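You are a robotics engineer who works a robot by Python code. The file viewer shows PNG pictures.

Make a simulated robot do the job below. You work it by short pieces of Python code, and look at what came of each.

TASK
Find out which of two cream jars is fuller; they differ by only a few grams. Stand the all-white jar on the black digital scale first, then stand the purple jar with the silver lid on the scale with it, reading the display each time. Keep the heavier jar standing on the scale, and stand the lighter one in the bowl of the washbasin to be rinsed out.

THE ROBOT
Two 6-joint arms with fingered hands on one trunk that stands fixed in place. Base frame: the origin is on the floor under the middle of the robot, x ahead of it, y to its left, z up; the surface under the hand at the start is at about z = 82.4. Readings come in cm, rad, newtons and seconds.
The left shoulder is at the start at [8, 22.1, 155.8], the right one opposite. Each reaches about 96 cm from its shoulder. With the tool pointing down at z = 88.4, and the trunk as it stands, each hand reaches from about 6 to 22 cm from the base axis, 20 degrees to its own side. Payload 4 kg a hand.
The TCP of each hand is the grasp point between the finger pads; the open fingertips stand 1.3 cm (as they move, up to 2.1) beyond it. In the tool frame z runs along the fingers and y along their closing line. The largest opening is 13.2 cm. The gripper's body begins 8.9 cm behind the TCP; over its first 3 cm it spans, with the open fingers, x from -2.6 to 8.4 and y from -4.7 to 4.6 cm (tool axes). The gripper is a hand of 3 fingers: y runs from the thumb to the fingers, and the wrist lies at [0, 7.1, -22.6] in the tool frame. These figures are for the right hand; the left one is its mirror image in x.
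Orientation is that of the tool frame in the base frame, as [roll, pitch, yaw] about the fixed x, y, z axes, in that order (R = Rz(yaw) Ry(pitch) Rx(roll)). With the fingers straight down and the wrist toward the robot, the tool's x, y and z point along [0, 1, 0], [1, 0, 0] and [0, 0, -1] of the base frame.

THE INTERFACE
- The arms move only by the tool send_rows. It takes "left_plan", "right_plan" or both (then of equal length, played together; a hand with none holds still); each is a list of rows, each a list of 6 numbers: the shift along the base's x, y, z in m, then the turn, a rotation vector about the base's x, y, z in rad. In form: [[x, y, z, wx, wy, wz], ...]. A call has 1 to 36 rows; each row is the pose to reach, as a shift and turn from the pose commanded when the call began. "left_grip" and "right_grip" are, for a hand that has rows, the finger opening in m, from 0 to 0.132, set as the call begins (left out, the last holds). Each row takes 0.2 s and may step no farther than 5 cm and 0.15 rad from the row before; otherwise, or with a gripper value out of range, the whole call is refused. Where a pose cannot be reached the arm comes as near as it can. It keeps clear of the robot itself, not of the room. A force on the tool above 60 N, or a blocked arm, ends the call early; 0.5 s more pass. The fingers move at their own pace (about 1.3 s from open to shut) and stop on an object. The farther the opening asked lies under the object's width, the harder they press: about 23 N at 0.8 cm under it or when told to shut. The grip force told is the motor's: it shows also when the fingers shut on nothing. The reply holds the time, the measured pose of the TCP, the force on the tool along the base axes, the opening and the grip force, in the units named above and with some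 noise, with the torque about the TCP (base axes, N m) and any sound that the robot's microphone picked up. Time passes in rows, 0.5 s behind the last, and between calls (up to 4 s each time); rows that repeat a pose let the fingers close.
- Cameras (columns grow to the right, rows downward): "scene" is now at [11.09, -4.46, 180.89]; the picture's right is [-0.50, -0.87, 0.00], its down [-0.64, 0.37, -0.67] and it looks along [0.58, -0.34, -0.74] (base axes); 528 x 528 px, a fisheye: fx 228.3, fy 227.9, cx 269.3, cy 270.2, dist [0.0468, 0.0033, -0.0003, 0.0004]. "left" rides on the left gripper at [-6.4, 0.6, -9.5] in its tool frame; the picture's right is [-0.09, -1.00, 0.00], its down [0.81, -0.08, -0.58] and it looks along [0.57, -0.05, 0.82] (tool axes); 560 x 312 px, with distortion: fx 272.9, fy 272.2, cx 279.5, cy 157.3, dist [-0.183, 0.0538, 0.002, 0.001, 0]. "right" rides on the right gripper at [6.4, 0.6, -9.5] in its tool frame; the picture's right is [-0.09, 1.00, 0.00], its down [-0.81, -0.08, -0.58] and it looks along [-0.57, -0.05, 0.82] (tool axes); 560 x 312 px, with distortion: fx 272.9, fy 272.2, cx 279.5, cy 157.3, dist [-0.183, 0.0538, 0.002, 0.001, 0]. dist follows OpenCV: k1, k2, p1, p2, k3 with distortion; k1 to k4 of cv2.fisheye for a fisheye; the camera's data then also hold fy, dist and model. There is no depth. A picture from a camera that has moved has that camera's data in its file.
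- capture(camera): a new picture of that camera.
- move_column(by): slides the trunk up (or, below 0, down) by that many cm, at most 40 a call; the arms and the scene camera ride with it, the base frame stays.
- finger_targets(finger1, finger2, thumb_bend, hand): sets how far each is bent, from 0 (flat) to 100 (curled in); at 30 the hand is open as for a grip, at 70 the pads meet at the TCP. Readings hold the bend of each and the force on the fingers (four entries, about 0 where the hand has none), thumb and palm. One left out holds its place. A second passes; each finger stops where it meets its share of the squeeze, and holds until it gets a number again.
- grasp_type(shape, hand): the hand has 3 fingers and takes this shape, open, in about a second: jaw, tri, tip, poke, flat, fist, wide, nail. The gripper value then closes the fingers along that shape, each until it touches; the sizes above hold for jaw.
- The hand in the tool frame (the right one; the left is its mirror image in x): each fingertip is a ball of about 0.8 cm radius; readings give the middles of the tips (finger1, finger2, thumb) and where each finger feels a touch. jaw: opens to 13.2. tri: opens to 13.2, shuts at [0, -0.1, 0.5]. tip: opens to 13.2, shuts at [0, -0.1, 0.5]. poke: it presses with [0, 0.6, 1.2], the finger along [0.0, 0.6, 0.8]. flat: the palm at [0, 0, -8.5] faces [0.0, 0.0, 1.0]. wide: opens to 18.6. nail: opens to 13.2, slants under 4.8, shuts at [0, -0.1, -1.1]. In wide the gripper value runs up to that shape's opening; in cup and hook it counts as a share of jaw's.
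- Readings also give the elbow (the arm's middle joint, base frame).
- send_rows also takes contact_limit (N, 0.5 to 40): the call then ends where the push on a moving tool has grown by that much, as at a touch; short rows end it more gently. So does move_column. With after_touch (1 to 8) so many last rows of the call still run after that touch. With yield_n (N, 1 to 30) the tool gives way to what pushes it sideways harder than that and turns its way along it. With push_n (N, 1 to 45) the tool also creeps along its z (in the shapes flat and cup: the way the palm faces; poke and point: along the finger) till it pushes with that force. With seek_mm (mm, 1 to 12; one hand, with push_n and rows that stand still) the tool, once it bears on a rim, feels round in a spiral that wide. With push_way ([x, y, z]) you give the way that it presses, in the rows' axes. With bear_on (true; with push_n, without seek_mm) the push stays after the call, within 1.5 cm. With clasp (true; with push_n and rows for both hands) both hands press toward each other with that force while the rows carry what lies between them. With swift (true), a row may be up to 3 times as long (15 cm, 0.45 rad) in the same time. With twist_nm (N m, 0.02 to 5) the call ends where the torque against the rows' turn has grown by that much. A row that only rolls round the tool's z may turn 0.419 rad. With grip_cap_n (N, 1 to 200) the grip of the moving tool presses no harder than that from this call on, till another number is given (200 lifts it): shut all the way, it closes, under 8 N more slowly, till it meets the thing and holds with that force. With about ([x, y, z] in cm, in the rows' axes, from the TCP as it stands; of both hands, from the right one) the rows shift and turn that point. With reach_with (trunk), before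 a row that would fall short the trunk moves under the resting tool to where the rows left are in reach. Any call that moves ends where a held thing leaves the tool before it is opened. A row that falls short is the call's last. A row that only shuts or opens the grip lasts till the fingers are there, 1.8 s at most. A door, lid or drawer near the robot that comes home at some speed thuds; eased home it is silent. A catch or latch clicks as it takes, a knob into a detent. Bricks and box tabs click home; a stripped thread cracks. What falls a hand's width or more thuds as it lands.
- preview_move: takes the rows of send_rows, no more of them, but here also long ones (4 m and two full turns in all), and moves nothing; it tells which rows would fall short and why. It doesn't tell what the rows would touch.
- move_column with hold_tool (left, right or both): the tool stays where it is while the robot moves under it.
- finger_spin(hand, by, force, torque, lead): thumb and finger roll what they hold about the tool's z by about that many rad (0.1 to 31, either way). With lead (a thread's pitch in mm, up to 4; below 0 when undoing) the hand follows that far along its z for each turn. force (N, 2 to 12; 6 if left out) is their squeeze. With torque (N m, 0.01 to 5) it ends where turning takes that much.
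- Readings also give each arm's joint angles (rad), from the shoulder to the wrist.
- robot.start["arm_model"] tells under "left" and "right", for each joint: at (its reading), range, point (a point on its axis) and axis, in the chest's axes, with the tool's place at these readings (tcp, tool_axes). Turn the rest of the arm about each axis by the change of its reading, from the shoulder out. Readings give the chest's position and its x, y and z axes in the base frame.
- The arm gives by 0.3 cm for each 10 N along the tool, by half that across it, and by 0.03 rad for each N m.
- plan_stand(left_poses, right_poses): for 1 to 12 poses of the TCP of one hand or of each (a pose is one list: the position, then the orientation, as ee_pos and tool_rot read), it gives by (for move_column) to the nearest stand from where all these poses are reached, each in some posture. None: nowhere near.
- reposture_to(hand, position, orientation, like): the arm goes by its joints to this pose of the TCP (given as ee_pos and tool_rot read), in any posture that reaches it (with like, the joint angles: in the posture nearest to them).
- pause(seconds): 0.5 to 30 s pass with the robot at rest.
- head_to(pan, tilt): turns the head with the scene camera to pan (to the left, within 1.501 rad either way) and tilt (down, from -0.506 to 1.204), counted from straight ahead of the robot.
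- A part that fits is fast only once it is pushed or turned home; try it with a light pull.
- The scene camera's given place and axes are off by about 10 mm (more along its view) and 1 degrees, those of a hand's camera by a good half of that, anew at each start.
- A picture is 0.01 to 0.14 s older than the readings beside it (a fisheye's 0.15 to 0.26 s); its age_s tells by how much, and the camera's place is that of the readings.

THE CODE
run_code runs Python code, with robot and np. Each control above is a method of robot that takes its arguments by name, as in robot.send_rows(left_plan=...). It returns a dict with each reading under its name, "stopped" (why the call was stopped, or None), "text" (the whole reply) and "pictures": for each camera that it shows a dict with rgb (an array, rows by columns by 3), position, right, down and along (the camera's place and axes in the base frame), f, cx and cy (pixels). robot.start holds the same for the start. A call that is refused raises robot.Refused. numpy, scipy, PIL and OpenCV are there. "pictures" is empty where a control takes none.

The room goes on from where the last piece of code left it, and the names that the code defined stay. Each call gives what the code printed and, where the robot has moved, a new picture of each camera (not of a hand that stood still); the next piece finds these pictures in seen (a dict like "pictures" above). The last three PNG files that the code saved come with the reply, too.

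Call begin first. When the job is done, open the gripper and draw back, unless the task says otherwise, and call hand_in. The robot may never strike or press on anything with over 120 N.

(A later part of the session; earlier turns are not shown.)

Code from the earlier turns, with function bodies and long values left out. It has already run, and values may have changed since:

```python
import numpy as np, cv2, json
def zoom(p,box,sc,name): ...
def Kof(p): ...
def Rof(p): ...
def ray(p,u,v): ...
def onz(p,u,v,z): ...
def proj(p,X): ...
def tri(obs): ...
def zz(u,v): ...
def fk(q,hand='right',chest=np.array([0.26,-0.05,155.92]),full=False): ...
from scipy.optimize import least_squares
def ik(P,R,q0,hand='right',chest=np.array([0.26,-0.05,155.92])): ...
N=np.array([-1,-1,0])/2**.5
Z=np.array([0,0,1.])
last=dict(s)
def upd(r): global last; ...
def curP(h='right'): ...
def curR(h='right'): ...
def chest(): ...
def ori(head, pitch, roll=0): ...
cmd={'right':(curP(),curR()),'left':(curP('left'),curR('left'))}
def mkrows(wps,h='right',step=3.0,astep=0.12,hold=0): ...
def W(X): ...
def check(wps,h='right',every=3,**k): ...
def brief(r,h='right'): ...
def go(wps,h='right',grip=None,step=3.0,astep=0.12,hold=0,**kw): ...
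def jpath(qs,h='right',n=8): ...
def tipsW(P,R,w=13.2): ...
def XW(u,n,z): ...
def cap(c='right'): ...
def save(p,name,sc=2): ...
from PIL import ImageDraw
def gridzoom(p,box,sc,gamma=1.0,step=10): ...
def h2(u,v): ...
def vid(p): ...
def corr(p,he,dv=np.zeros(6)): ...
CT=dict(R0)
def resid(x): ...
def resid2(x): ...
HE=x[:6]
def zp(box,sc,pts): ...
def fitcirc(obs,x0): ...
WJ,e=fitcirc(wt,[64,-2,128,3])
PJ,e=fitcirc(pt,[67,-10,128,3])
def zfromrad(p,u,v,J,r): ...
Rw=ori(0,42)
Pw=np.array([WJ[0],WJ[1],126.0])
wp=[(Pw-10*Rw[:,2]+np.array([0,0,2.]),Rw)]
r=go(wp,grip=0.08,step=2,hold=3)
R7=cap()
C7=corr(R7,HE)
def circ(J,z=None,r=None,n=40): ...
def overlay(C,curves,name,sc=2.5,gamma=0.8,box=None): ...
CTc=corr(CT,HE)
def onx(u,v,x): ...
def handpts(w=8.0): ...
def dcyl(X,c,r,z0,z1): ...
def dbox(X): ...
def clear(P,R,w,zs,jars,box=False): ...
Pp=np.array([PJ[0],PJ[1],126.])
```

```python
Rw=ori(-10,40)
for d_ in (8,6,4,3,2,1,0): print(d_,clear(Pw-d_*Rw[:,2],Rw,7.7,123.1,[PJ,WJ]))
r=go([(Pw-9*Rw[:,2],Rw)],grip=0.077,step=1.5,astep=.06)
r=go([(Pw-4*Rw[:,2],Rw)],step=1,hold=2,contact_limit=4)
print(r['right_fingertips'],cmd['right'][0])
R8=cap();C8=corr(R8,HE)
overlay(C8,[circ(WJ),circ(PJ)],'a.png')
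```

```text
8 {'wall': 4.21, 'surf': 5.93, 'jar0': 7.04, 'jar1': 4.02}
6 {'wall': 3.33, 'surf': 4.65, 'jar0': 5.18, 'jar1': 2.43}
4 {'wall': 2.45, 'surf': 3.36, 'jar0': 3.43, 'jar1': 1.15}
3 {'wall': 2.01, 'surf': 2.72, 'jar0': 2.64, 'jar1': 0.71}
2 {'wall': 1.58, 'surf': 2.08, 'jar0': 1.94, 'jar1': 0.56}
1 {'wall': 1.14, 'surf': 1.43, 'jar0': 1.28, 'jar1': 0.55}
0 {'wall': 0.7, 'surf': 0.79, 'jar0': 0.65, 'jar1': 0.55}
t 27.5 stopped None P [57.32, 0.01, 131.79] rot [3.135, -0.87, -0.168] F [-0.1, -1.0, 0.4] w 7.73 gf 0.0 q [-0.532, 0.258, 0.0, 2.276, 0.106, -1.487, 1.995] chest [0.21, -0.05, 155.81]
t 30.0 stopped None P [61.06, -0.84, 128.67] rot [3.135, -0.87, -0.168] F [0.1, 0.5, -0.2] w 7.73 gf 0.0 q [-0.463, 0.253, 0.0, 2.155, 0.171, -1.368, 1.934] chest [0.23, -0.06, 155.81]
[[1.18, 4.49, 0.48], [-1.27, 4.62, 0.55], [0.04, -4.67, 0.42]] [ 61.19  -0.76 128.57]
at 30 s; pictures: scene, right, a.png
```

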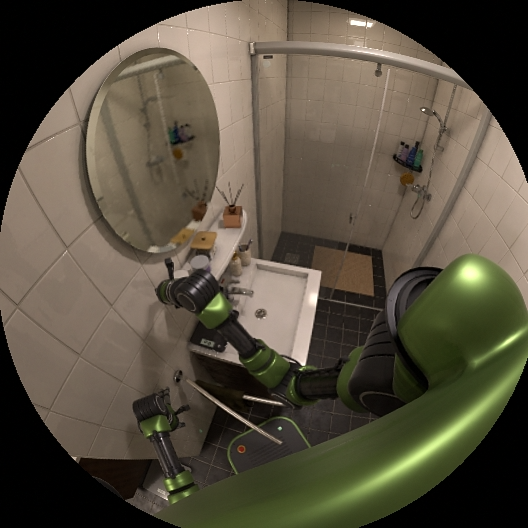

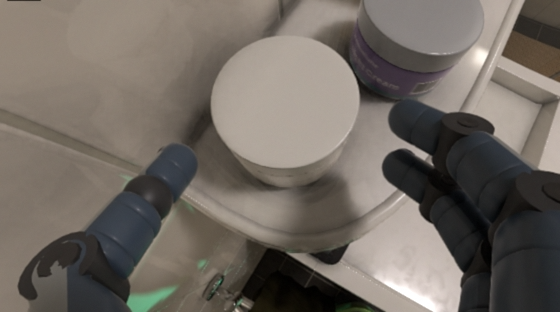

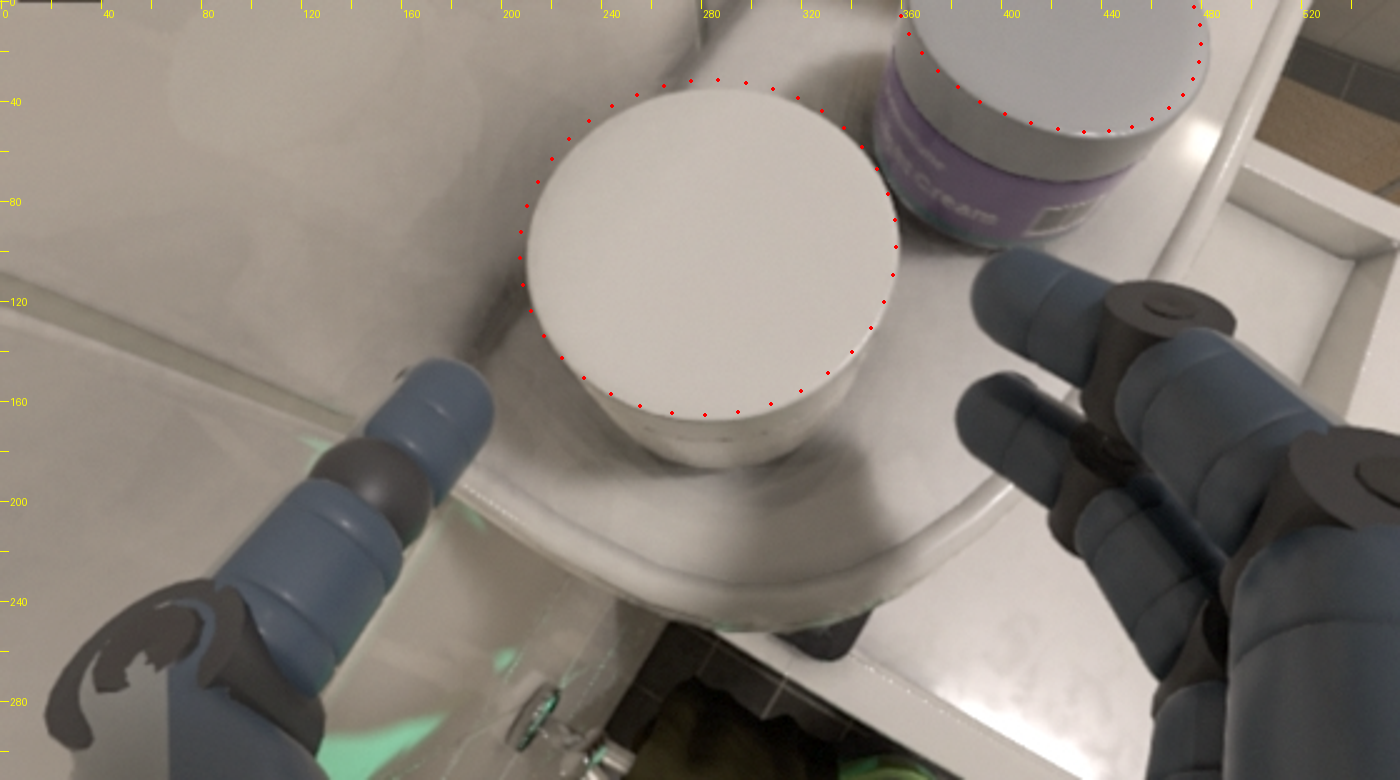

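```python
def hv(hd): return np.array([np.cos(np.radians(hd)),np.sin(np.radians(hd)),0])
Pg=Pw-0.25*hv(-10)+np.array([0,-0.08,0])
r=go([(Pg,Rw)],step=0.8,hold=2,contact_limit=3)
print(r['right_finger forces'],Pg)
R9=cap();C9=corr(R9,HE)
overlay(C9,[circ(WJ),circ(PJ)],'a.png')
```

```text
t 32.1 stopped None P [63.76, -1.47, 126.09] rot [3.135, -0.87, -0.168] F [-0.2, 0.7, 0.4] w 7.73 gf 0.1 q [-0.421, 0.255, 0.0, 2.053, 0.213, -1.276, 1.883] chest [0.23, -0.07, 155.81]
[0.0, 0.0, 0.0, 0.0, 0.0, 0.0] [ 63.96  -1.33 126.  ]
at 32 s; pictures: scene, right, a.png
```

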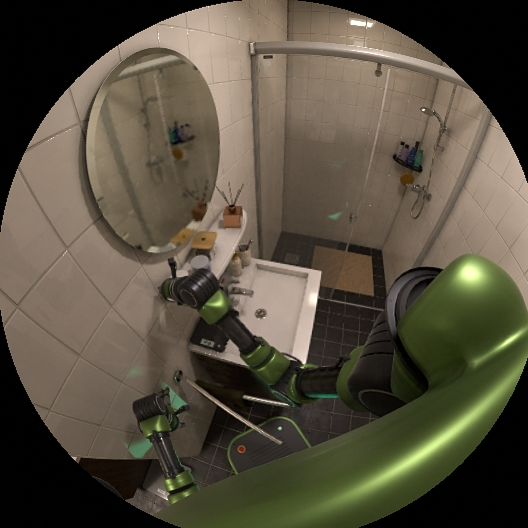

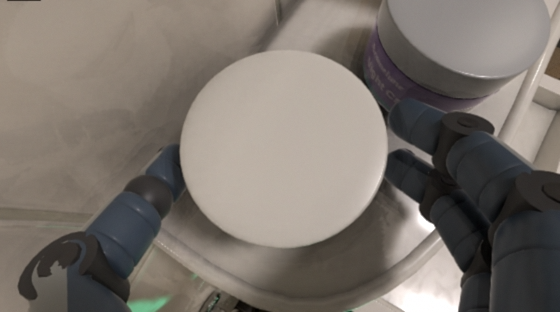

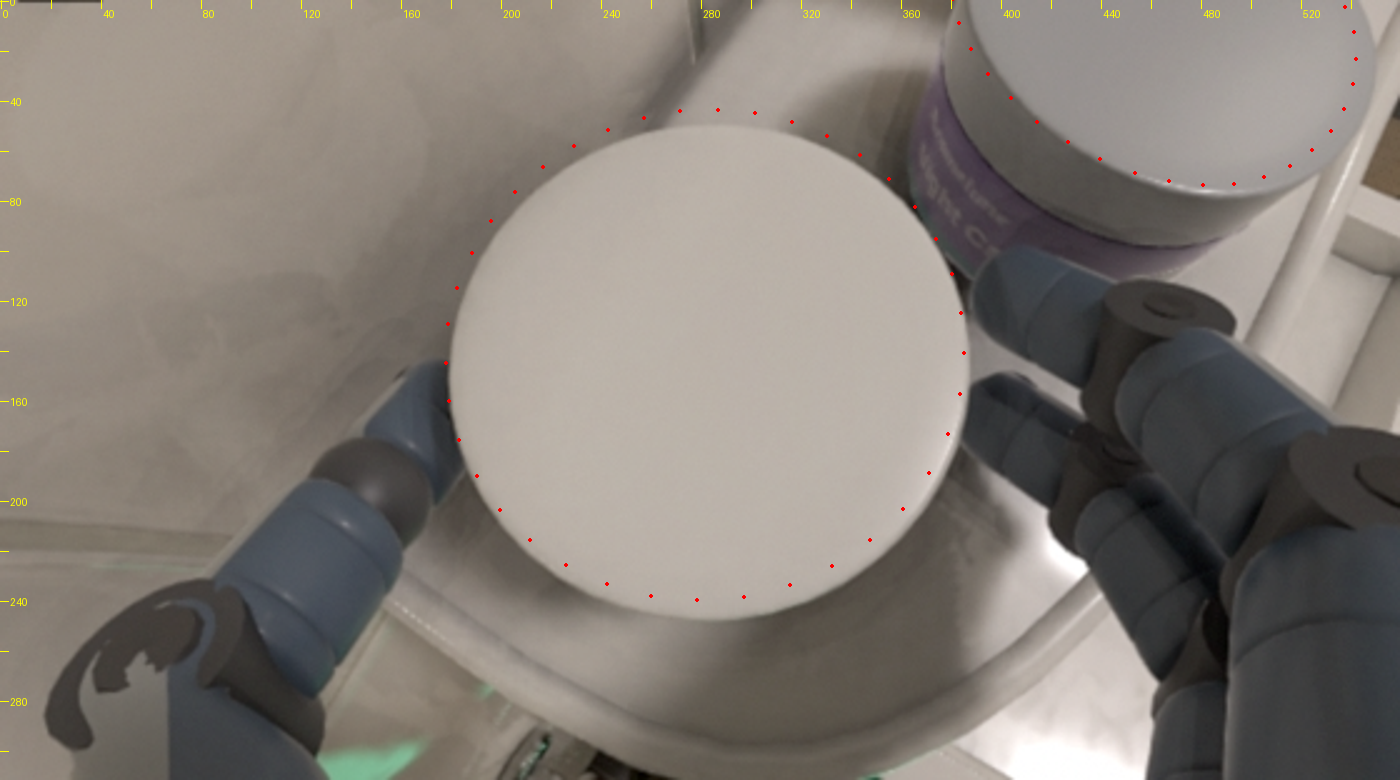

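```python
r=go([(None,None)],grip=0.05,hold=4,grip_cap_n=15)
print(r['text'])
R10=cap();save(R10,'a.png')
```

```text
t 33.7 stopped None P [63.76, -1.47, 126.05] rot [3.135, -0.868, -0.168] F [-0.1, -0.8, 0.2] w 5.68 gf 14.8 q [-0.421, 0.255, 0.0, 2.053, 0.213, -1.276, 1.883] chest [0.25, -0.06, 155.81]
time_s: 33.7
left_ee_pos: [37.02, 22.06, 94.47]
left_tool_rot: [2.643, -0.001, 1.571]
left_wrist_force: [0.3, 0.4, 0.2]
left_mean force: [0.0, 0.2, -0.15]
left_moment: [-0.01, 0.0, 0.0]
left_grip_width: 13.17
left_grasp_force: 0.1
left_shape: jaw
left_bend: [30.0, 30.0, 30.0]
left_finger forces: [0.0, 0.0, 0.0, 0.0, 0.1, 0.0]
left_fingertips: [[-1.24, 7.39, 0.52], [1.26, 7.47, 0.51], [0.04, -7.53, 0.41]]
left_joint angles: [0.0, -0.374, 0.0, 2.0, 0.0, -1.826, 0.0]
left_elbow: [-2.33, 22.06, 119.71]
right_ee_pos: [63.76, -1.47, 126.05]
right_tool_rot: [3.135, -0.868, -0.168]
right_wrist_force: [-0.1, -0.8, 0.2]
right_mean force: [-0.12, 0.04, -0.05]
right_moment: [0.02, 0.0, 0.0]
right_grip_width: 5.68
right_grasp_force: 14.8
right_shape: jaw
right_bend: [53.0, 52.0, 53.0]
right_finger forces: [6.7, 8.0, 0.1, 0.1, 14.5, 0.0]
right_fingertips: [[1.3, 3.72, 0.44], [-1.28, 3.78, 0.52], [0.01, -3.72, 0.42]]
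right_touch: [[1.18, 3.11, 0.37], [-1.21, 3.14, 0.61], [-0.06, -3.08, 0.37]]
right_joint angles: [-0.421, 0.255, 0.0, 2.053, 0.213, -1.276, 1.883]
right_elbow: [20.18, -16.76, 120.43]
right joints allow a turn about the tool's z of: [0.873, -1.047]
trunk travel left (down, up): [-81.1, 2.9]
chest position: [0.25, -0.06, 155.81]
chest axes: [[1.0, 0.0, -0.0017], [0.0, 1.0, -0.0004], [0.0017, 0.0004, 1.0]]
head pan, tilt: [-0.524, 0.836]
at 34 s; pictures: scene, right, a.png
```

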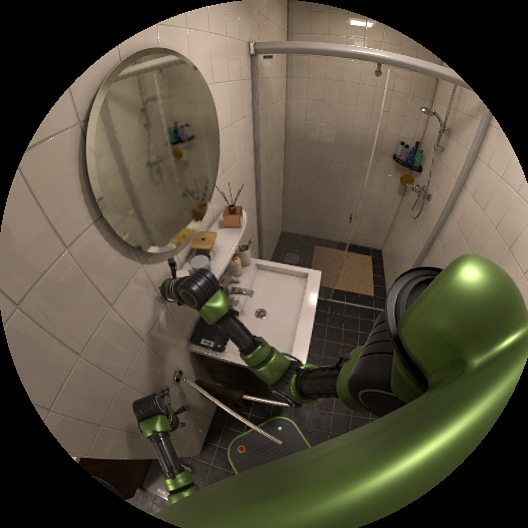

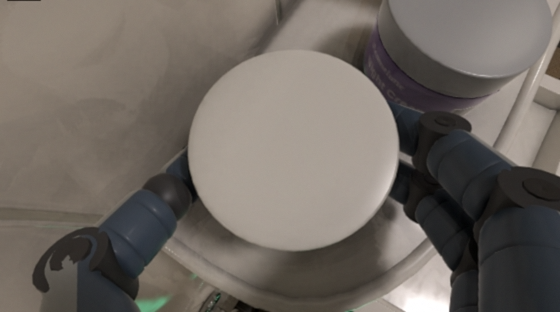

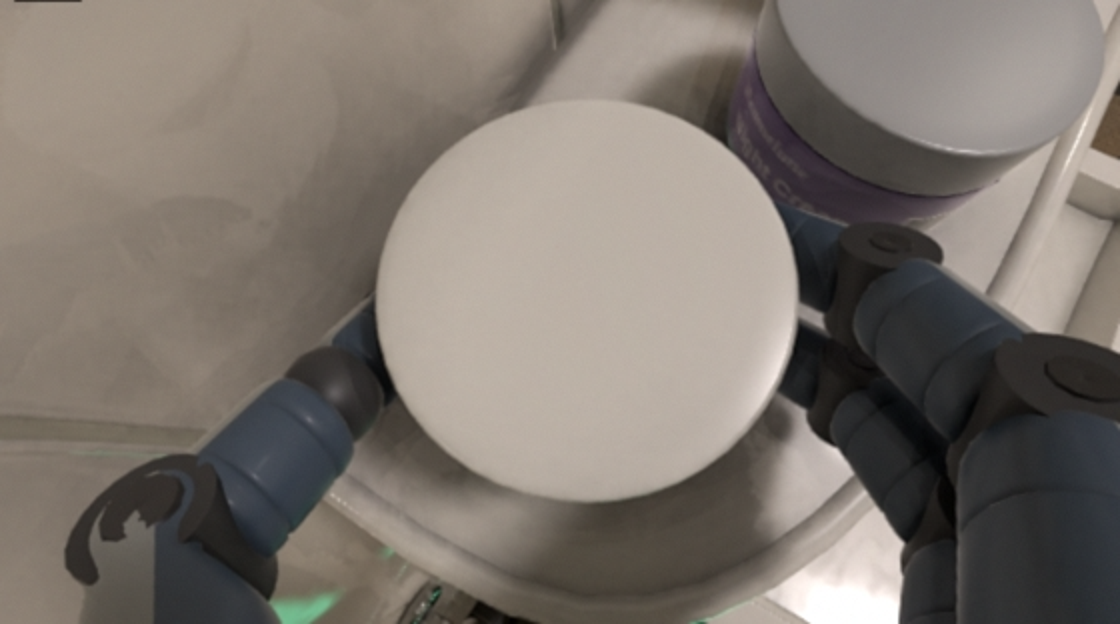

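```python
Zg_w=curP()[2]; Pg_w=curP().copy()
P1=Pg+np.array([0,0,1.5]);P2=Pg+np.array([0,0,3])-2*hv(-10)
r=go([(P1,Rw),(P2,Rw)],step=0.7,hold=4)
print(r['right_mean force'],r['right_finger forces'])
save(cap(),'a.png')
check([(XW(40,-36,130),Rw),(XW(44,-25,128),Rw),(XW(47,-25,104),Rw),(XW(51,-33,101),ori(-15,40)),(XW(55.1,-42.1,99),ori(-20,40))],every=2)
```

```text
t 36.0 stopped None P [61.94, -1.07, 128.96] rot [3.135, -0.868, -0.168] F [0.2, 0.8, -1.0] w 5.68 gf 14.1 q [-0.449, 0.274, 0.0, 2.138, 0.183, -1.374, 1.925] chest [0.25, -0.06, 155.81]
[-0.26, -0.08, -1.33] [6.5, 7.9, 0.0, 0.0, 14.4, 0.0]
0 q [-0.46  0.22  0.    2.22  0.17 -1.4   1.94] err 0.0 tcpW [ 43.02 -40.76 129.33] wristW [ 32.92 -25.05 143.83] elbW [ 25.05  -1.38 120.12]
2 q [-0.51  0.12  0.    2.39  0.13 -1.46  1.98] err 0.0 tcpW [ 40. -36. 130.] wristW [ 29.9  -20.29 144.49] elbW [ 23.54   2.02 119.08]
4 q [-0.38 -0.01  0.    2.51  0.24 -1.47  1.9 ] err 0.0 tcpW [ 42.  -30.5 129. ] wristW [ 31.9  -14.79 143.49] elbW [ 22.66   6.77 118.31]
6 q [-0.21 -0.12  0.    2.57  0.39 -1.45  1.78] err 1.1 tcpW [ 44. -25. 128.] wristW [ 34.47 -10.16 142.01] elbW [ 20.9   10.59 118.15]
8 q [-0.18 -0.25  0.    2.5   0.43 -1.28  1.69] err 0.0 tcpW [ 44.67 -25.   122.67] wristW [ 34.57  -9.29 137.16] elbW [ 18.16  14.55 118.54]
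10 q [-0.16 -0.32  0.    2.38  0.48 -1.11  1.58] err 0.0 tcpW [ 45.33 -25.   117.33] wristW [ 35.23  -9.29 131.83] elbW [ 16.53  16.6  119.02]
12 q [-0.14 -0.35  0.    2.24  0.55 -0.97  1.46] err 0.0 tcpW [ 46. -25. 112.] wristW [ 35.9   -9.29 126.49] elbW [ 15.59  17.54 119.33]
14 q [-0.12 -0.36  0.    2.09  0.64 -0.85  1.33] err 0.0 tcpW [ 46.67 -25.   106.67] wristW [ 36.57  -9.29 121.16] elbW [ 15.24  17.66 119.41]
16 q [-0.14 -0.3   0.    1.95  0.65 -0.76  1.31] err 0.0 tcpW [ 48.   -27.   103.25] wristW [ 37.56 -11.52 117.74] elbW [ 16.82  15.92 118.87]
18 q [-0.19 -0.18  0.    1.8   0.57 -0.68  1.4 ] err 0.0 tcpW [ 50.   -31.   101.75] wristW [ 38.89 -15.99 116.24] elbW [ 19.63  12.46 118.25]
20 q [-0.23 -0.05  0.    1.64  0.49 -0.61  1.5 ] err 0.0 tcpW [ 52.02 -35.27 100.5 ] wristW [ 40.28 -20.76 114.99] elbW [ 22.28   8.4  118.19]
22 q [-0.27  0.09  0.    1.45  0.41 -0.53  1.59] err 0.0 tcpW [ 54.07 -39.82  99.5 ] wristW [ 41.7  -25.84 113.99] elbW [ 24.84   3.76 118.84]
23 q [-0.28  0.17  0.    1.34  0.38 -0.49  1.63] err 0.0 tcpW [ 55.1 -42.1  99. ] wristW [ 42.43 -28.38 113.49] elbW [ 26.08   1.3  119.49]
24 right hand would fall short: row 7 (row 7: joint 3 at its end (1 is at the shoulder); short by 3.1 cm and 0.0 rad; another posture of the arm reaches the last pose; with reach_with the robot looks for a place from which the rows are in reach)
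right fingertips at the last pose, as now bent (base frame): [[68.4, -13.1, 99.6], [66.9, -12.6, 97.8], [70.2, -5.8, 98.7]]
at 36 s; pictures: scene, right, a.png
```

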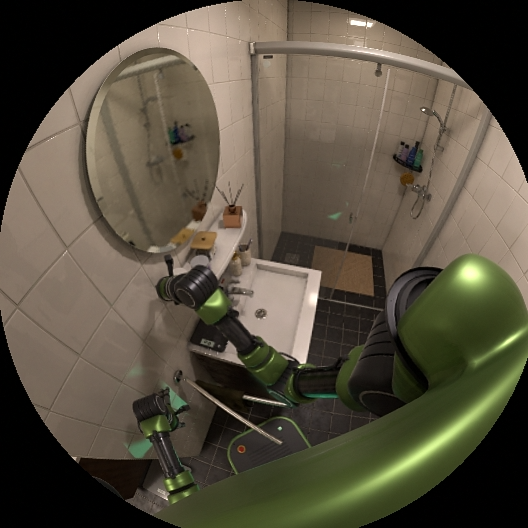

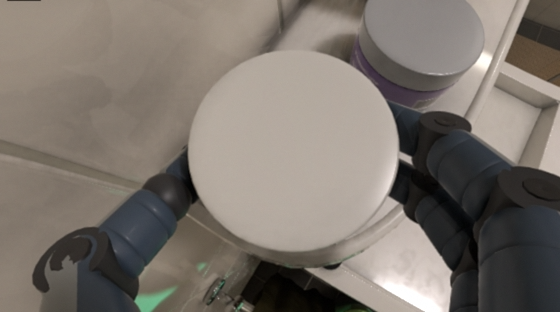

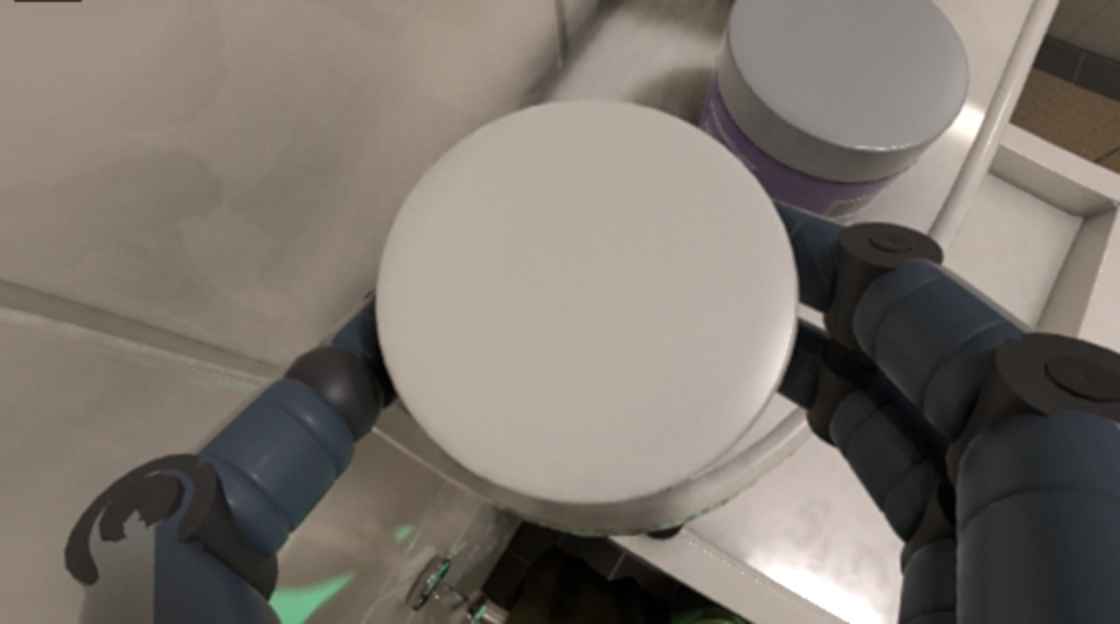

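```python
wp=[(XW(43,-37,130.5),Rw),(XW(48,-28,130),Rw),(XW(52,-25,126.5),Rw),(XW(52,-25,104),Rw)]
t=robot.preview_move(right_plan=mkrows(wp,step=2)[0])['text'];print(t)
if 'every row' in t:
    r=go(wp,step=2)
    r=go([(XW(52,-30,101),ori(-15,40))],step=2,hold=1)
```

```text
every row is in reach
right fingertips at the last pose, as now bent (base frame): [[54.8, -22.9, 104.6], [53.3, -22.8, 102.8], [55.3, -15.5, 103.7]]
t 42.2 stopped None P [54.37, -19.12, 104.04] rot [3.139, -0.867, -0.178] F [0.4, 0.0, -1.3] w 5.69 gf 15.0 q [0.028, -0.274, 0.0, 1.955, 0.763, -0.906, 1.152] chest [0.13, 0.08, 155.79]
t 43.4 stopped None P [57.75, -15.4, 100.98] rot [3.129, -0.873, -0.257] F [0.4, -0.8, -1.0] w 5.69 gf 15.1 q [-0.145, -0.176, 0.0, 1.782, 0.59, -0.682, 1.361] chest [0.16, 0.1, 155.79]
at 43 s; pictures: scene, right
```

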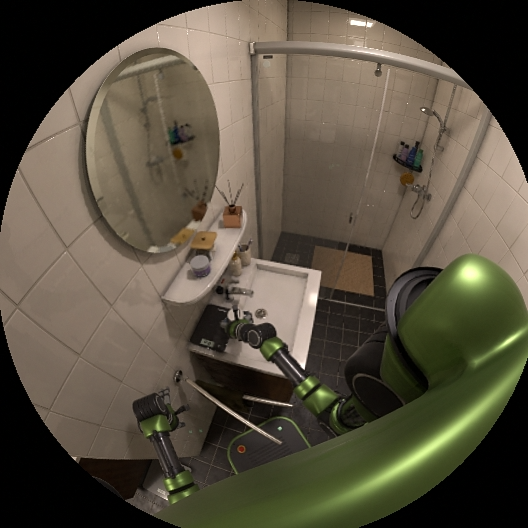

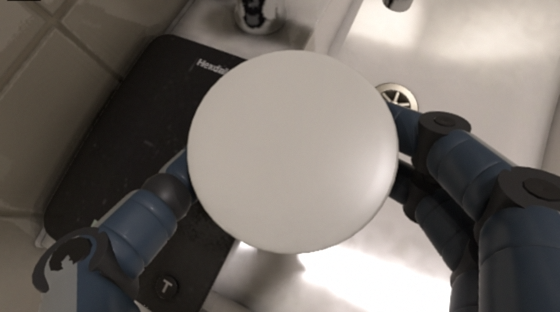

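```python
Rs=ori(-20,40);Ps=XW(55.2,-42.0,93.65)-0.3*hv(-20)
print(clear(Ps,Rs,8.5,90.7,[]))
r=go([(Ps+Z*4,Rs),(Ps+Z*1.2,Rs)],step=1.5,hold=3)
print(r['right_mean force'])
r=go([(Ps-Z*0.8,Rs)],step=0.12,contact_limit=1.8)
r=upd(robot.pause(seconds=0.6));print(r['right_mean force'],curP(),W(curP()))
```

```text
{'wall': 2.58, 'surf': 0.84}
t 46.3 stopped None P [68.31, -9.22, 94.98] rot [3.131, -0.871, -0.342] F [-0.5, 0.4, -1.9] w 5.69 gf 15.2 q [-0.286, 0.176, 0.0, 1.21, 0.464, -0.38, 1.529] chest [0.4, 0.06, 155.87]
[-0.13, -0.08, -1.98]
t 49.6 stopped stopped in row 14 (right hand): the force on the tool changed by as much as was asked; the commanded pose now lies on the row's line, as far along as the tool got P [68.41, -9.05, 93.51] rot [3.131, -0.87, -0.341] F [-0.2, 1.0, 0.4] w 5.68 gf 14.5 q [-0.286, 0.194, 0.0, 1.147, 0.524, -0.342, 1.468] chest [0.39, 0.06, 155.87]
!! cmd reset to measured
[0.14, 0.02, 0.08] [68.42 -9.1  93.52] [ 54.81 -41.95  93.52]
at 50 s; pictures: scene, right
```

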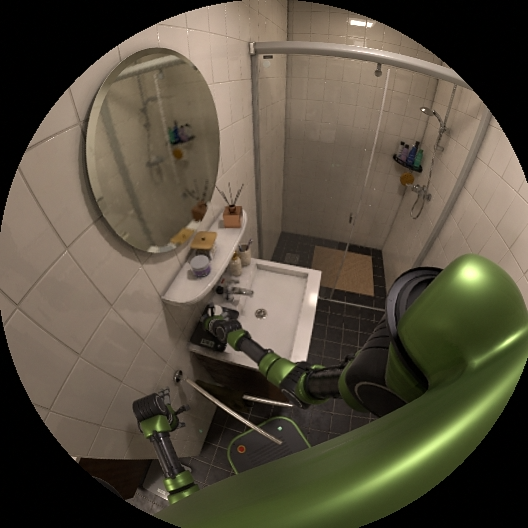

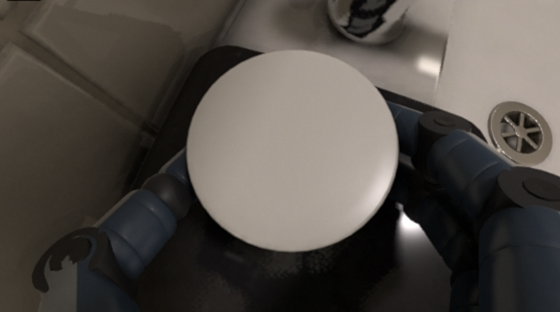

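```python
r=go([(None,None)],grip=0.088,hold=4)
P=cmd['right'][0]
r=go([(P-7*Rs[:,2],Rs)],step=1.2)
r=go([(XW(43,-38,101),Rs)],step=2,hold=2)
r=upd(robot.pause(seconds=1.5))
RW1=cap();save(RW1,'a.png')
```

```text
t 52.4 stopped None P [68.43, -9.24, 93.6] rot [3.131, -0.87, -0.341] F [0.1, -0.4, 0.4] w 8.65 gf 0.1 q [-0.284, 0.194, 0.0, 1.145, 0.525, -0.34, 1.463] chest [0.37, 0.06, 155.87]
t 54.1 stopped None P [63.34, -7.39, 98.08] rot [3.141, -0.868, -0.348] F [0.5, 0.1, 0.5] w 8.65 gf 0.2 q [-0.363, 0.038, 0.0, 1.473, 0.23, -0.471, 1.803] chest [0.21, 0.05, 155.84]
t 55.7 stopped None P [57.24, -3.77, 101.04] rot [3.141, -0.868, -0.348] F [0.2, 0.1, 0.6] w 8.65 gf 0.1 q [-0.524, -0.079, 0.0, 1.688, -0.068, -0.555, 2.147] chest [0.22, 0.05, 155.84]
at 57 s; pictures: scene, right, a.png
```

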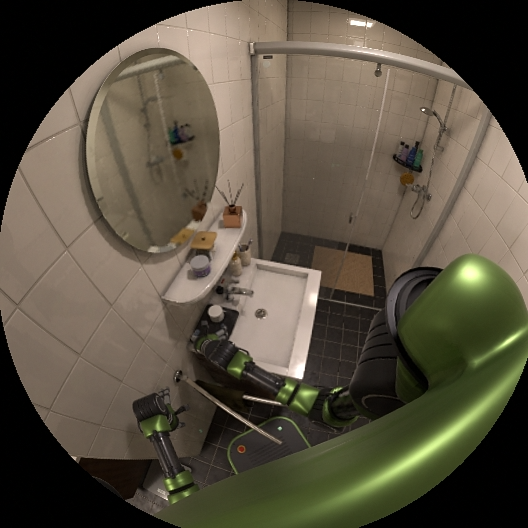

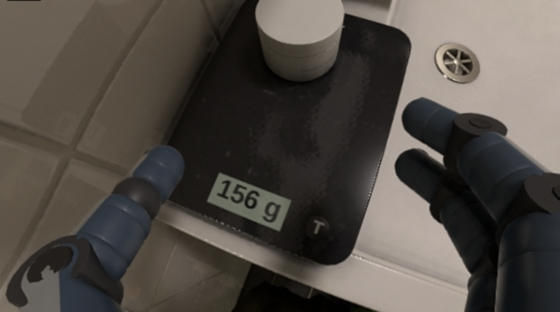

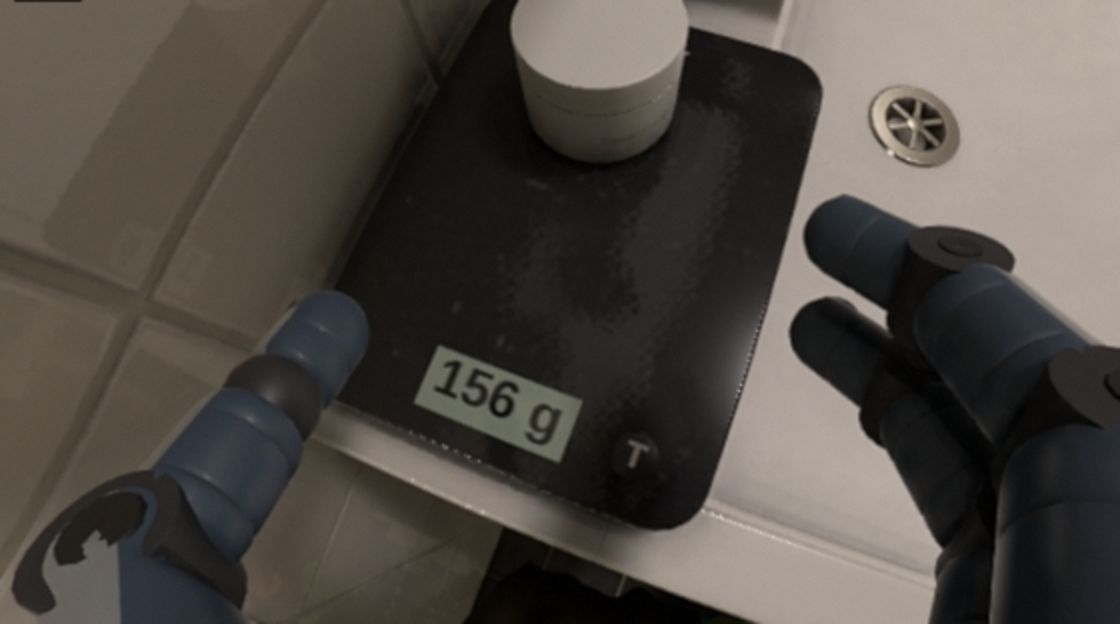

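```python
CW1=corr(RW1,HE)
pts=[h2(*q) for q in [(511,30),(530,70),(600,89),(670,65),(689,25)]]
def fitc(C,pts,z,r=3.25):
    X=np.array([onz(C,u,v,z) for u,v in pts]);so=least_squares(lambda c:np.hypot(X[:,0]-c[0],X[:,1]-c[1])-r,X[:,:2].mean(0)+hv(-20)[:2]);return np.r_[so.x,z,r],so.fun
WS,e=fitc(CW1,pts,95.8);print(W(WS[:3]),e)
Rp=ori(-25,42);Pp=np.array([PJ[0],PJ[1],125.95])-0.35*hv(-25)
wp=[(XW(47,-30,103),Rs),(XW(53,-24.5,105),Rw),(XW(53,-24.5,126),Rw)]
wp2=[(XW(52,-28,132),Rw),(Pp-9*Rp[:,2]+Z*1,Rp)]
t=robot.preview_move(right_plan=mkrows(wp+wp2,step=2.5)[0])['text'];print(t)
if 'every row' in t:
    r=go(wp+wp2,step=2.5,grip=0.083,hold=2)
    R11=cap();C11=corr(R11,HE);overlay(C11,[circ(PJ)],'a.png')
```

```text
[ 55.14 -41.78  95.8 ] [-0.02  0.07 -0.06  0.02  0.01]
every row is in reach
right fingertips at the last pose, as now bent (base frame): [[60.2, -12.0, 133.6], [58.7, -11.3, 131.8], [63.9, -2.1, 132.8]]
t 63.5 stopped None P [61.43, -6.8, 133.01] rot [3.14, -0.837, -0.44] F [-0.4, -0.2, -0.6] w 8.25 gf 0.1 q [-0.426, 0.349, 0.0, 2.204, -0.019, -1.52, 2.105] chest [0.27, 0.1, 155.84]
at 64 s; pictures: scene, right, a.png
```

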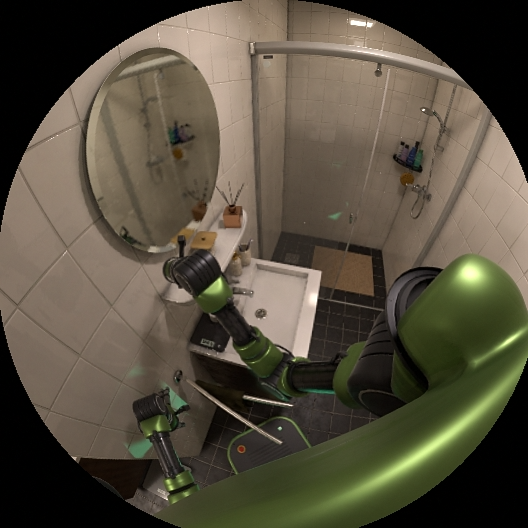

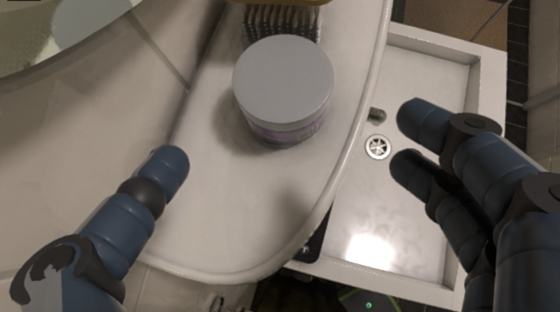

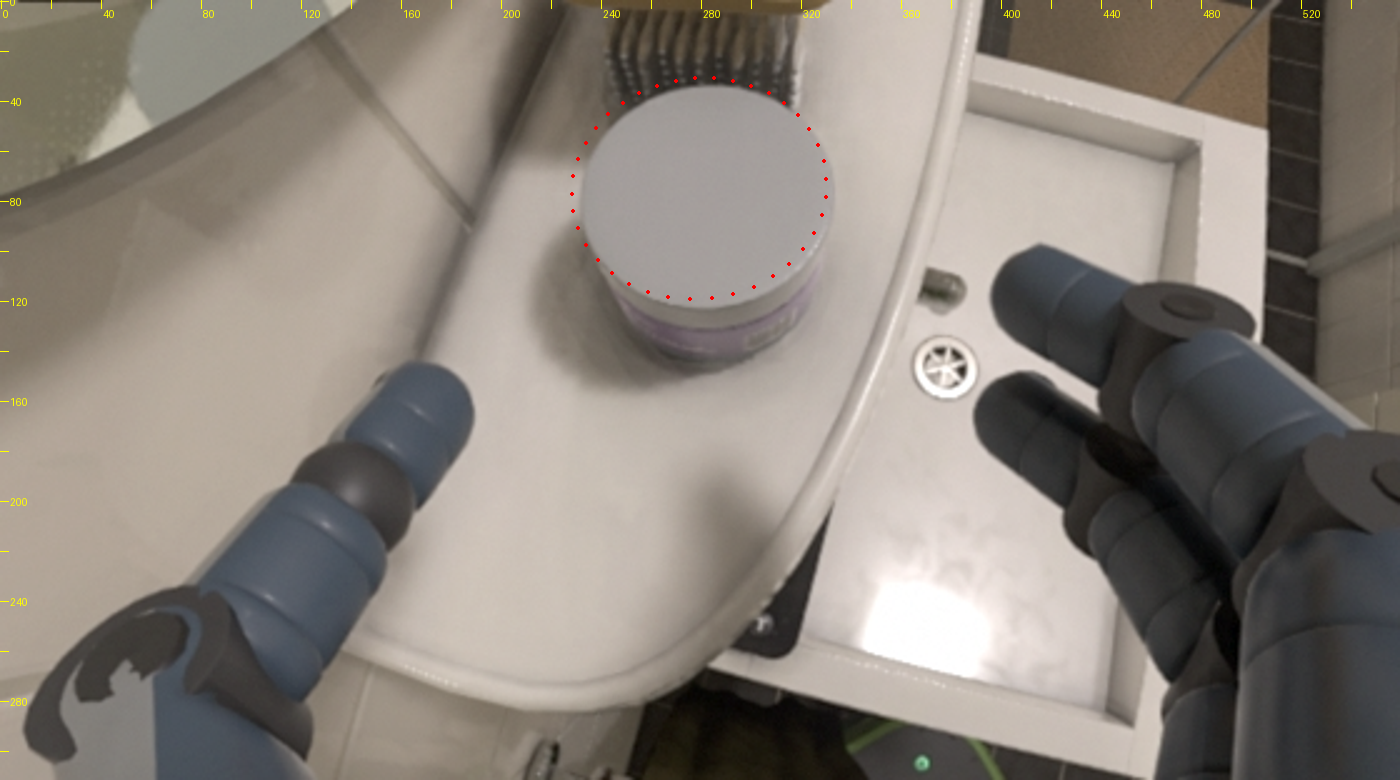

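```python
C10=corr(R10,HE)
c,e=fitc(C10,[h2(*q) for q in [(377,295),(440,155),(595,99),(740,160),(798,295),(735,445),(585,502),(435,440)]],128.27);print('held white rel. TCP (fwd,right)',(c[:3]-Pg_w)@hv(-10),(c[:3]-Pg_w)@hv(-100),e)
c,e=fitc(C11,[(u/2.5-.3,v/2.5-.3) for u,v in [(582,200),(620,115),(712,85),(800,115),(835,190),(795,275),(700,308),(615,275)]],128.03,3.24);print(c,PJ,e,(c[:3]-PJ[:3])@hv(-25),(c[:3]-PJ[:3])@hv(-115))
r=go([(Pp-7*Rp[:,2],Rp)],step=1.5)
r=go([(Pp-3*Rp[:,2],Rp)],step=1,hold=2,contact_limit=3);print(cmd['right'][0])
R12=cap();C12=corr(R12,HE);overlay(C12,[circ(PJ)],'a.png')
```

```text
held white rel. TCP (fwd,right) 0.0911261981169038 0.11547491338935034 [-0.02  0.02 -0.01 -0.01 -0.01  0.02  0.   -0.01]
[ 67.46  -9.68 128.03   3.24] [ 67.78  -9.58 128.03   3.24] [-0.06  0.05 -0.04  0.   -0.03 -0.    0.01 -0.01] -0.2440161871852308 0.22144505376195497
t 64.5 stopped None P [62.77, -7.54, 130.74] rot [3.14, -0.837, -0.44] F [-0.5, 0.4, 0.5] w 8.25 gf 0.2 q [-0.398, 0.318, 0.0, 2.157, 0.005, -1.44, 2.091] chest [0.29, 0.09, 155.84]
t 67.3 stopped None P [65.39, -8.71, 127.86] rot [3.14, -0.837, -0.44] F [0.4, -0.2, -0.7] w 8.25 gf 0.1 q [-0.346, 0.305, 0.0, 2.065, 0.051, -1.339, 2.053] chest [0.29, 0.09, 155.84]
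[ 65.44  -8.49 127.96]
at 67 s; pictures: scene, right, a.png
```

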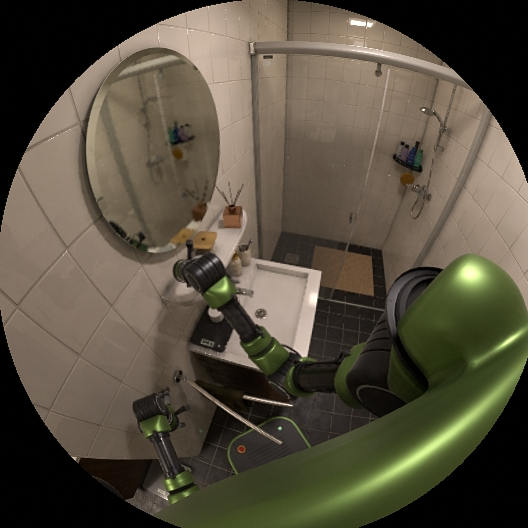

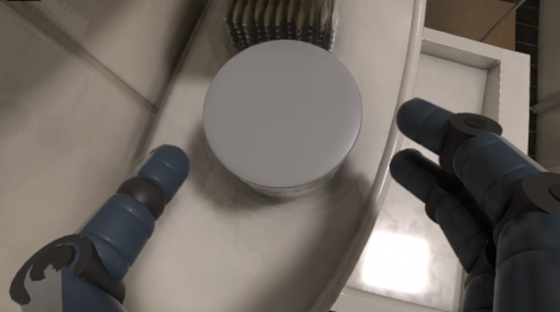

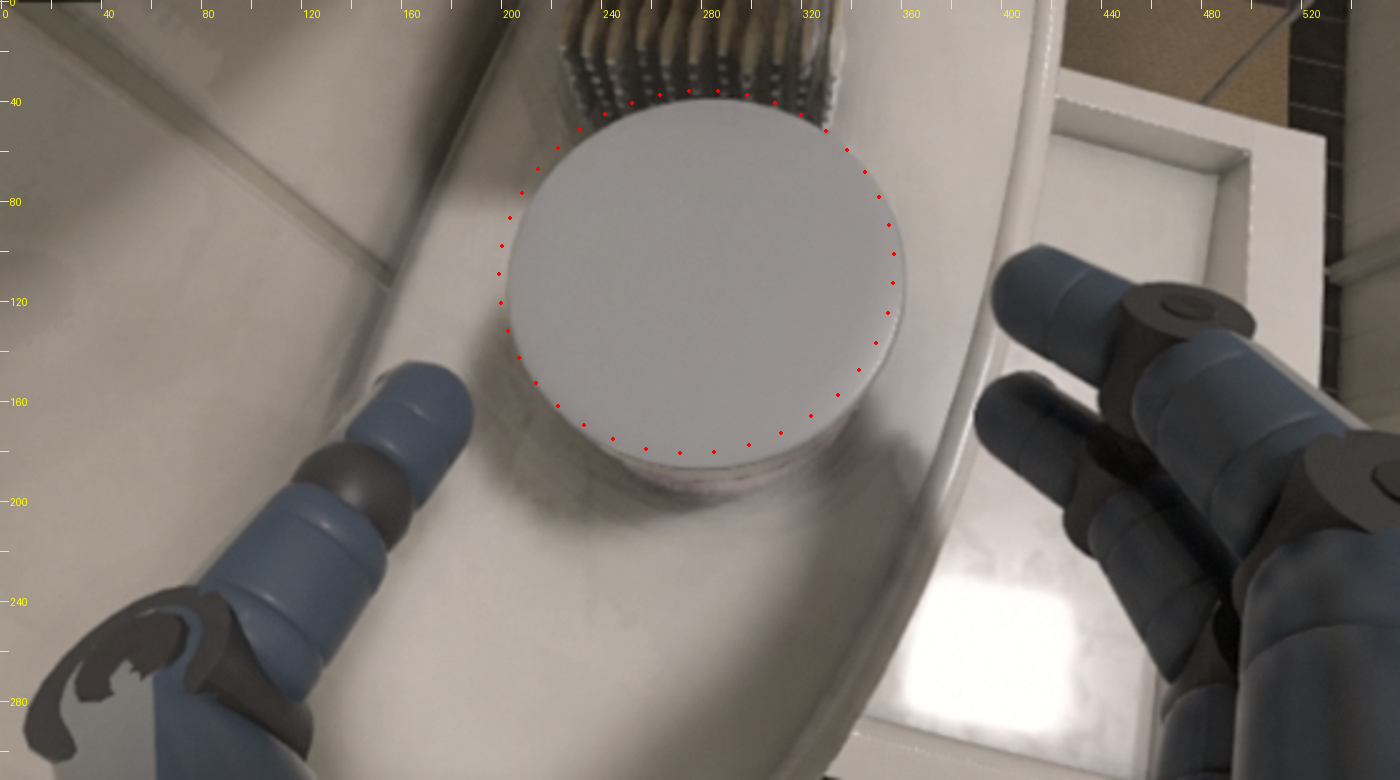

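```python
Pg2=Pp-0.12*hv(-25)-0.1*hv(-115)+Z*0.05
r=go([(Pg2,Rp)],step=0.8,hold=1,contact_limit=3)
if not r['stopped']:
    R13=cap()
    r=go([(None,None)],grip=0.05,hold=5,grip_cap_n=15)
    print(r['right_mean force'],r['right_finger forces'],r['right_fingertips'],r.get('right_touch'))
    Pg_p=curP().copy();R14=cap();save(R13,'a.png',1.5)
```

```text
t 69.0 stopped None P [67.35, -9.52, 126.07] rot [3.14, -0.837, -0.44] F [-0.1, 0.8, -0.8] w 8.25 gf 0.2 q [-0.314, 0.309, 0.0, 1.99, 0.08, -1.269, 2.025] chest [0.3, 0.09, 155.84]
t 71.0 stopped None P [67.36, -9.46, 125.9] rot [3.14, -0.837, -0.44] F [-0.4, 0.1, -0.3] w 5.7 gf 15.0 q [-0.316, 0.309, 0.0, 1.99, 0.08, -1.267, 2.025] chest [0.3, 0.09, 155.84]
[0.08, 0.04, -0.09] [6.8, 7.6, 0.1, 0.0, 14.3, 0.1] [[1.21, 3.7, 0.57], [-1.19, 3.81, 0.47], [0.02, -3.54, 0.32]] [[1.27, 3.23, 0.38], [-1.06, 3.16, 0.54], [0.01, -3.01, 0.29]]
at 71 s; pictures: scene, right, a.png
```

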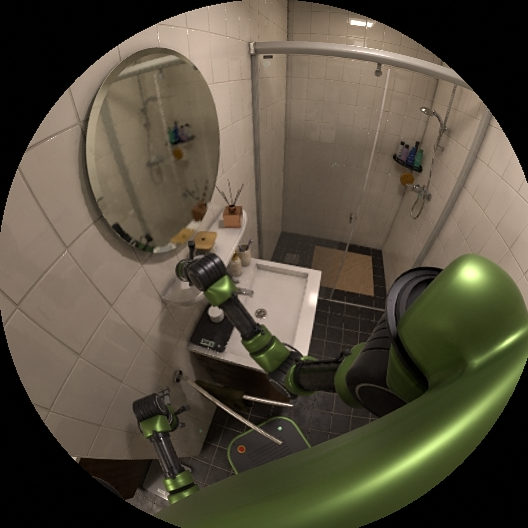

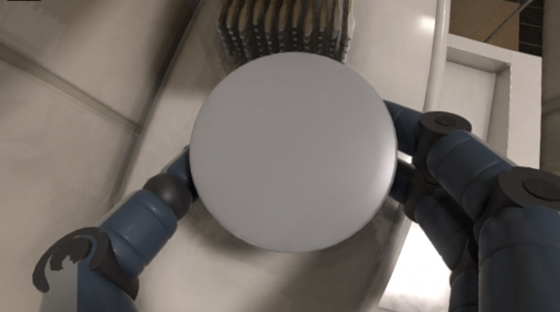

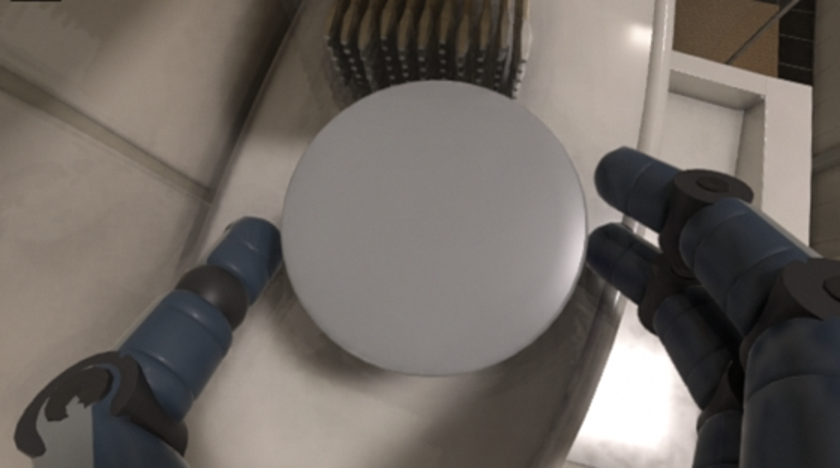

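```python
r=go([(Pg2+Z*0.6-0.3*hv(-25),Rp),(Pg2+Z*3-3*hv(-25),Rp)],step=0.7,hold=3)
print(r['right_mean force'],r['right_finger forces']);save(cap(),'a.png',1.5)
Rc=ori(-10,42)
wp=[(XW(52,-30,129.5),Rc),(XW(53,-25,126.5),Rc),(XW(52,-25,104),Rc),(XW(48,-31,101),ori(-20,42))]
t=robot.preview_move(right_plan=mkrows(wp,step=2)[0])['text'];print(t)
if 'every row' in t and r['right_grasp_force']>10:
    r=go(wp,step=2,hold=1)
```

```text
t 73.1 stopped None P [64.6, -8.2, 129.02] rot [3.14, -0.837, -0.44] F [-0.1, 0.3, -1.0] w 5.53 gf 14.8 q [-0.368, 0.314, 0.0, 2.098, 0.031, -1.377, 2.07] chest [0.3, 0.1, 155.84]
[-0.02, -0.12, -1.45] [5.4, 8.4, 0.0, 0.1, 13.8, 0.0]
every row is in reach
right fingertips at the last pose, as now bent (base frame): [[55.7, -15.8, 101.6], [54.1, -15.6, 99.8], [57.3, -8.9, 100.8]]
t 78.8 stopped None P [55.91, -12.09, 101.0] rot [-3.14, -0.842, -0.358] F [-0.5, -0.2, -1.2] w 5.53 gf 15.6 q [-0.3, -0.194, 0.0, 1.812, 0.286, -0.609, 1.758] chest [0.19, -0.06, 155.78]
at 79 s; pictures: scene, right, a.png
```

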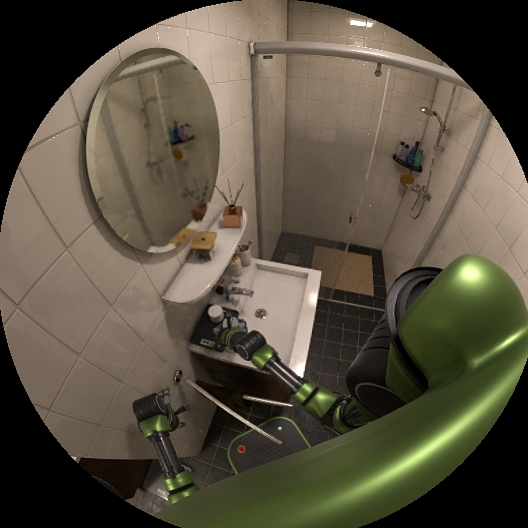

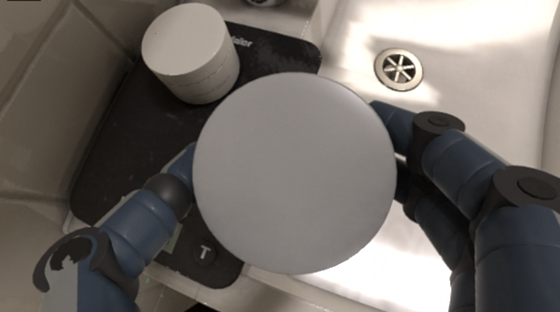

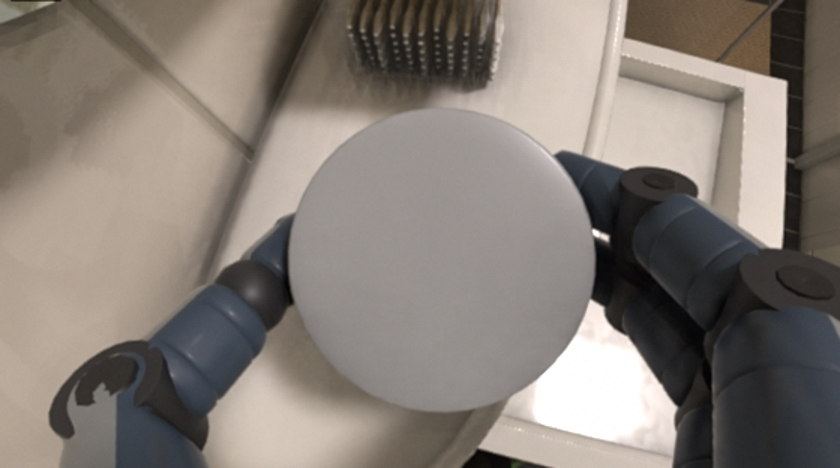

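```python
R15=seen['right']
def lid_edges(p,c0,r0):
    g=cv2.GaussianBlur(p['rgb'].astype(np.float32),(0,0),0.7);pts=[]
    from scipy.ndimage import map_coordinates
    for a in np.linspace(0,2*np.pi,120,endpoint=False):
        rs=np.arange(r0-9,r0+9,.1);xs=c0[0]+rs*np.cos(a);ys=c0[1]+rs*np.sin(a)
        v=np.stack([map_coordinates(g[...,k],[ys,xs],order=3) for k in range(3)],1)
        d=np.linalg.norm(np.gradient(v,axis=0),axis=1);i=d.argmax()
        if d[i]>.7: pts.append((xs[i],ys[i]))
    return np.array(pts)
def fit3(pts,r=3.24,n0=None,Rtool=None):
    rays=np.array([ray(CTc,u,v) for u,v in pts]);o=CTc['position']
    up=Rtool.T@Z;fw=Rtool.T@np.cross(Z,Rtool[:,1]);rt=np.array([0,1.,0])
    def f(x):
        n=up+x[3]*fw+x[4]*rt;n/=np.linalg.norm(n);c=x[0]*fw+x[1]*rt+x[2]*up
        t=((c-o)@n)/(rays@n);return np.linalg.norm(o+rays*t[:,None]-c,axis=1)-r
    out=[]
    for t0 in(0.1,-0.6):
        so=least_squares(f,[0,0,2,t0,0],loss='soft_l1',f_scale=.01);out.append((so.x[:3].round(2),np.degrees(np.arctan(so.x[3:])).round(1),round(so.cost,5)))
    return out
e14=lid_edges(R14,(294.5,152),101);e15=lid_edges(R15,(295,173),101);e10=lid_edges(R10,(293.5,150),102)
print(len(e14),len(e15))
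print('white',fit3(e10,3.25,Rtool=Rw));print('before',fit3(e14,Rtool=Rp));print('after',fit3(e15,Rtool=Rp))
print(last['right_fingertips'],last.get('right_touch'),last['right_finger forces'],last['right_moment'])
zoom(seen['scene'],(190,295,270,360),12,'a.png')
```

```text
119 120
white [(array([0.1 , 0.12, 2.25]), array([-0.1,  0.2]), np.float64(0.00311)), (array([-0.58,  0.12,  2.04]), array([-33.3,   0.2]), np.float64(0.00393))]
before [(array([0.09, 0.1 , 2.11]), array([-0.3,  0. ]), np.float64(0.00713)), (array([-0.49,  0.11,  1.96]), array([-28.4,   0.5]), np.float64(0.00829))]
after [(array([-0.63,  0.1 ,  1.8 ]), array([-4. ,  0.9]), np.float64(0.01056)), (array([-0.63,  0.1 ,  1.8 ]), array([-4. ,  0.9]), np.float64(0.01056))]
[[1.18, 3.39, 0.53], [-1.14, 3.73, 0.46], [0.02, -3.54, 0.32]] [[1.02, 2.96, 0.43], [-1.01, 3.25, 0.44], [-0.04, -2.97, 0.32]] [5.3, 8.4, 0.0, 0.0, 13.6, 0.0] [-0.01, -0.03, 0.03]
at 79 s; pictures: a.png
```

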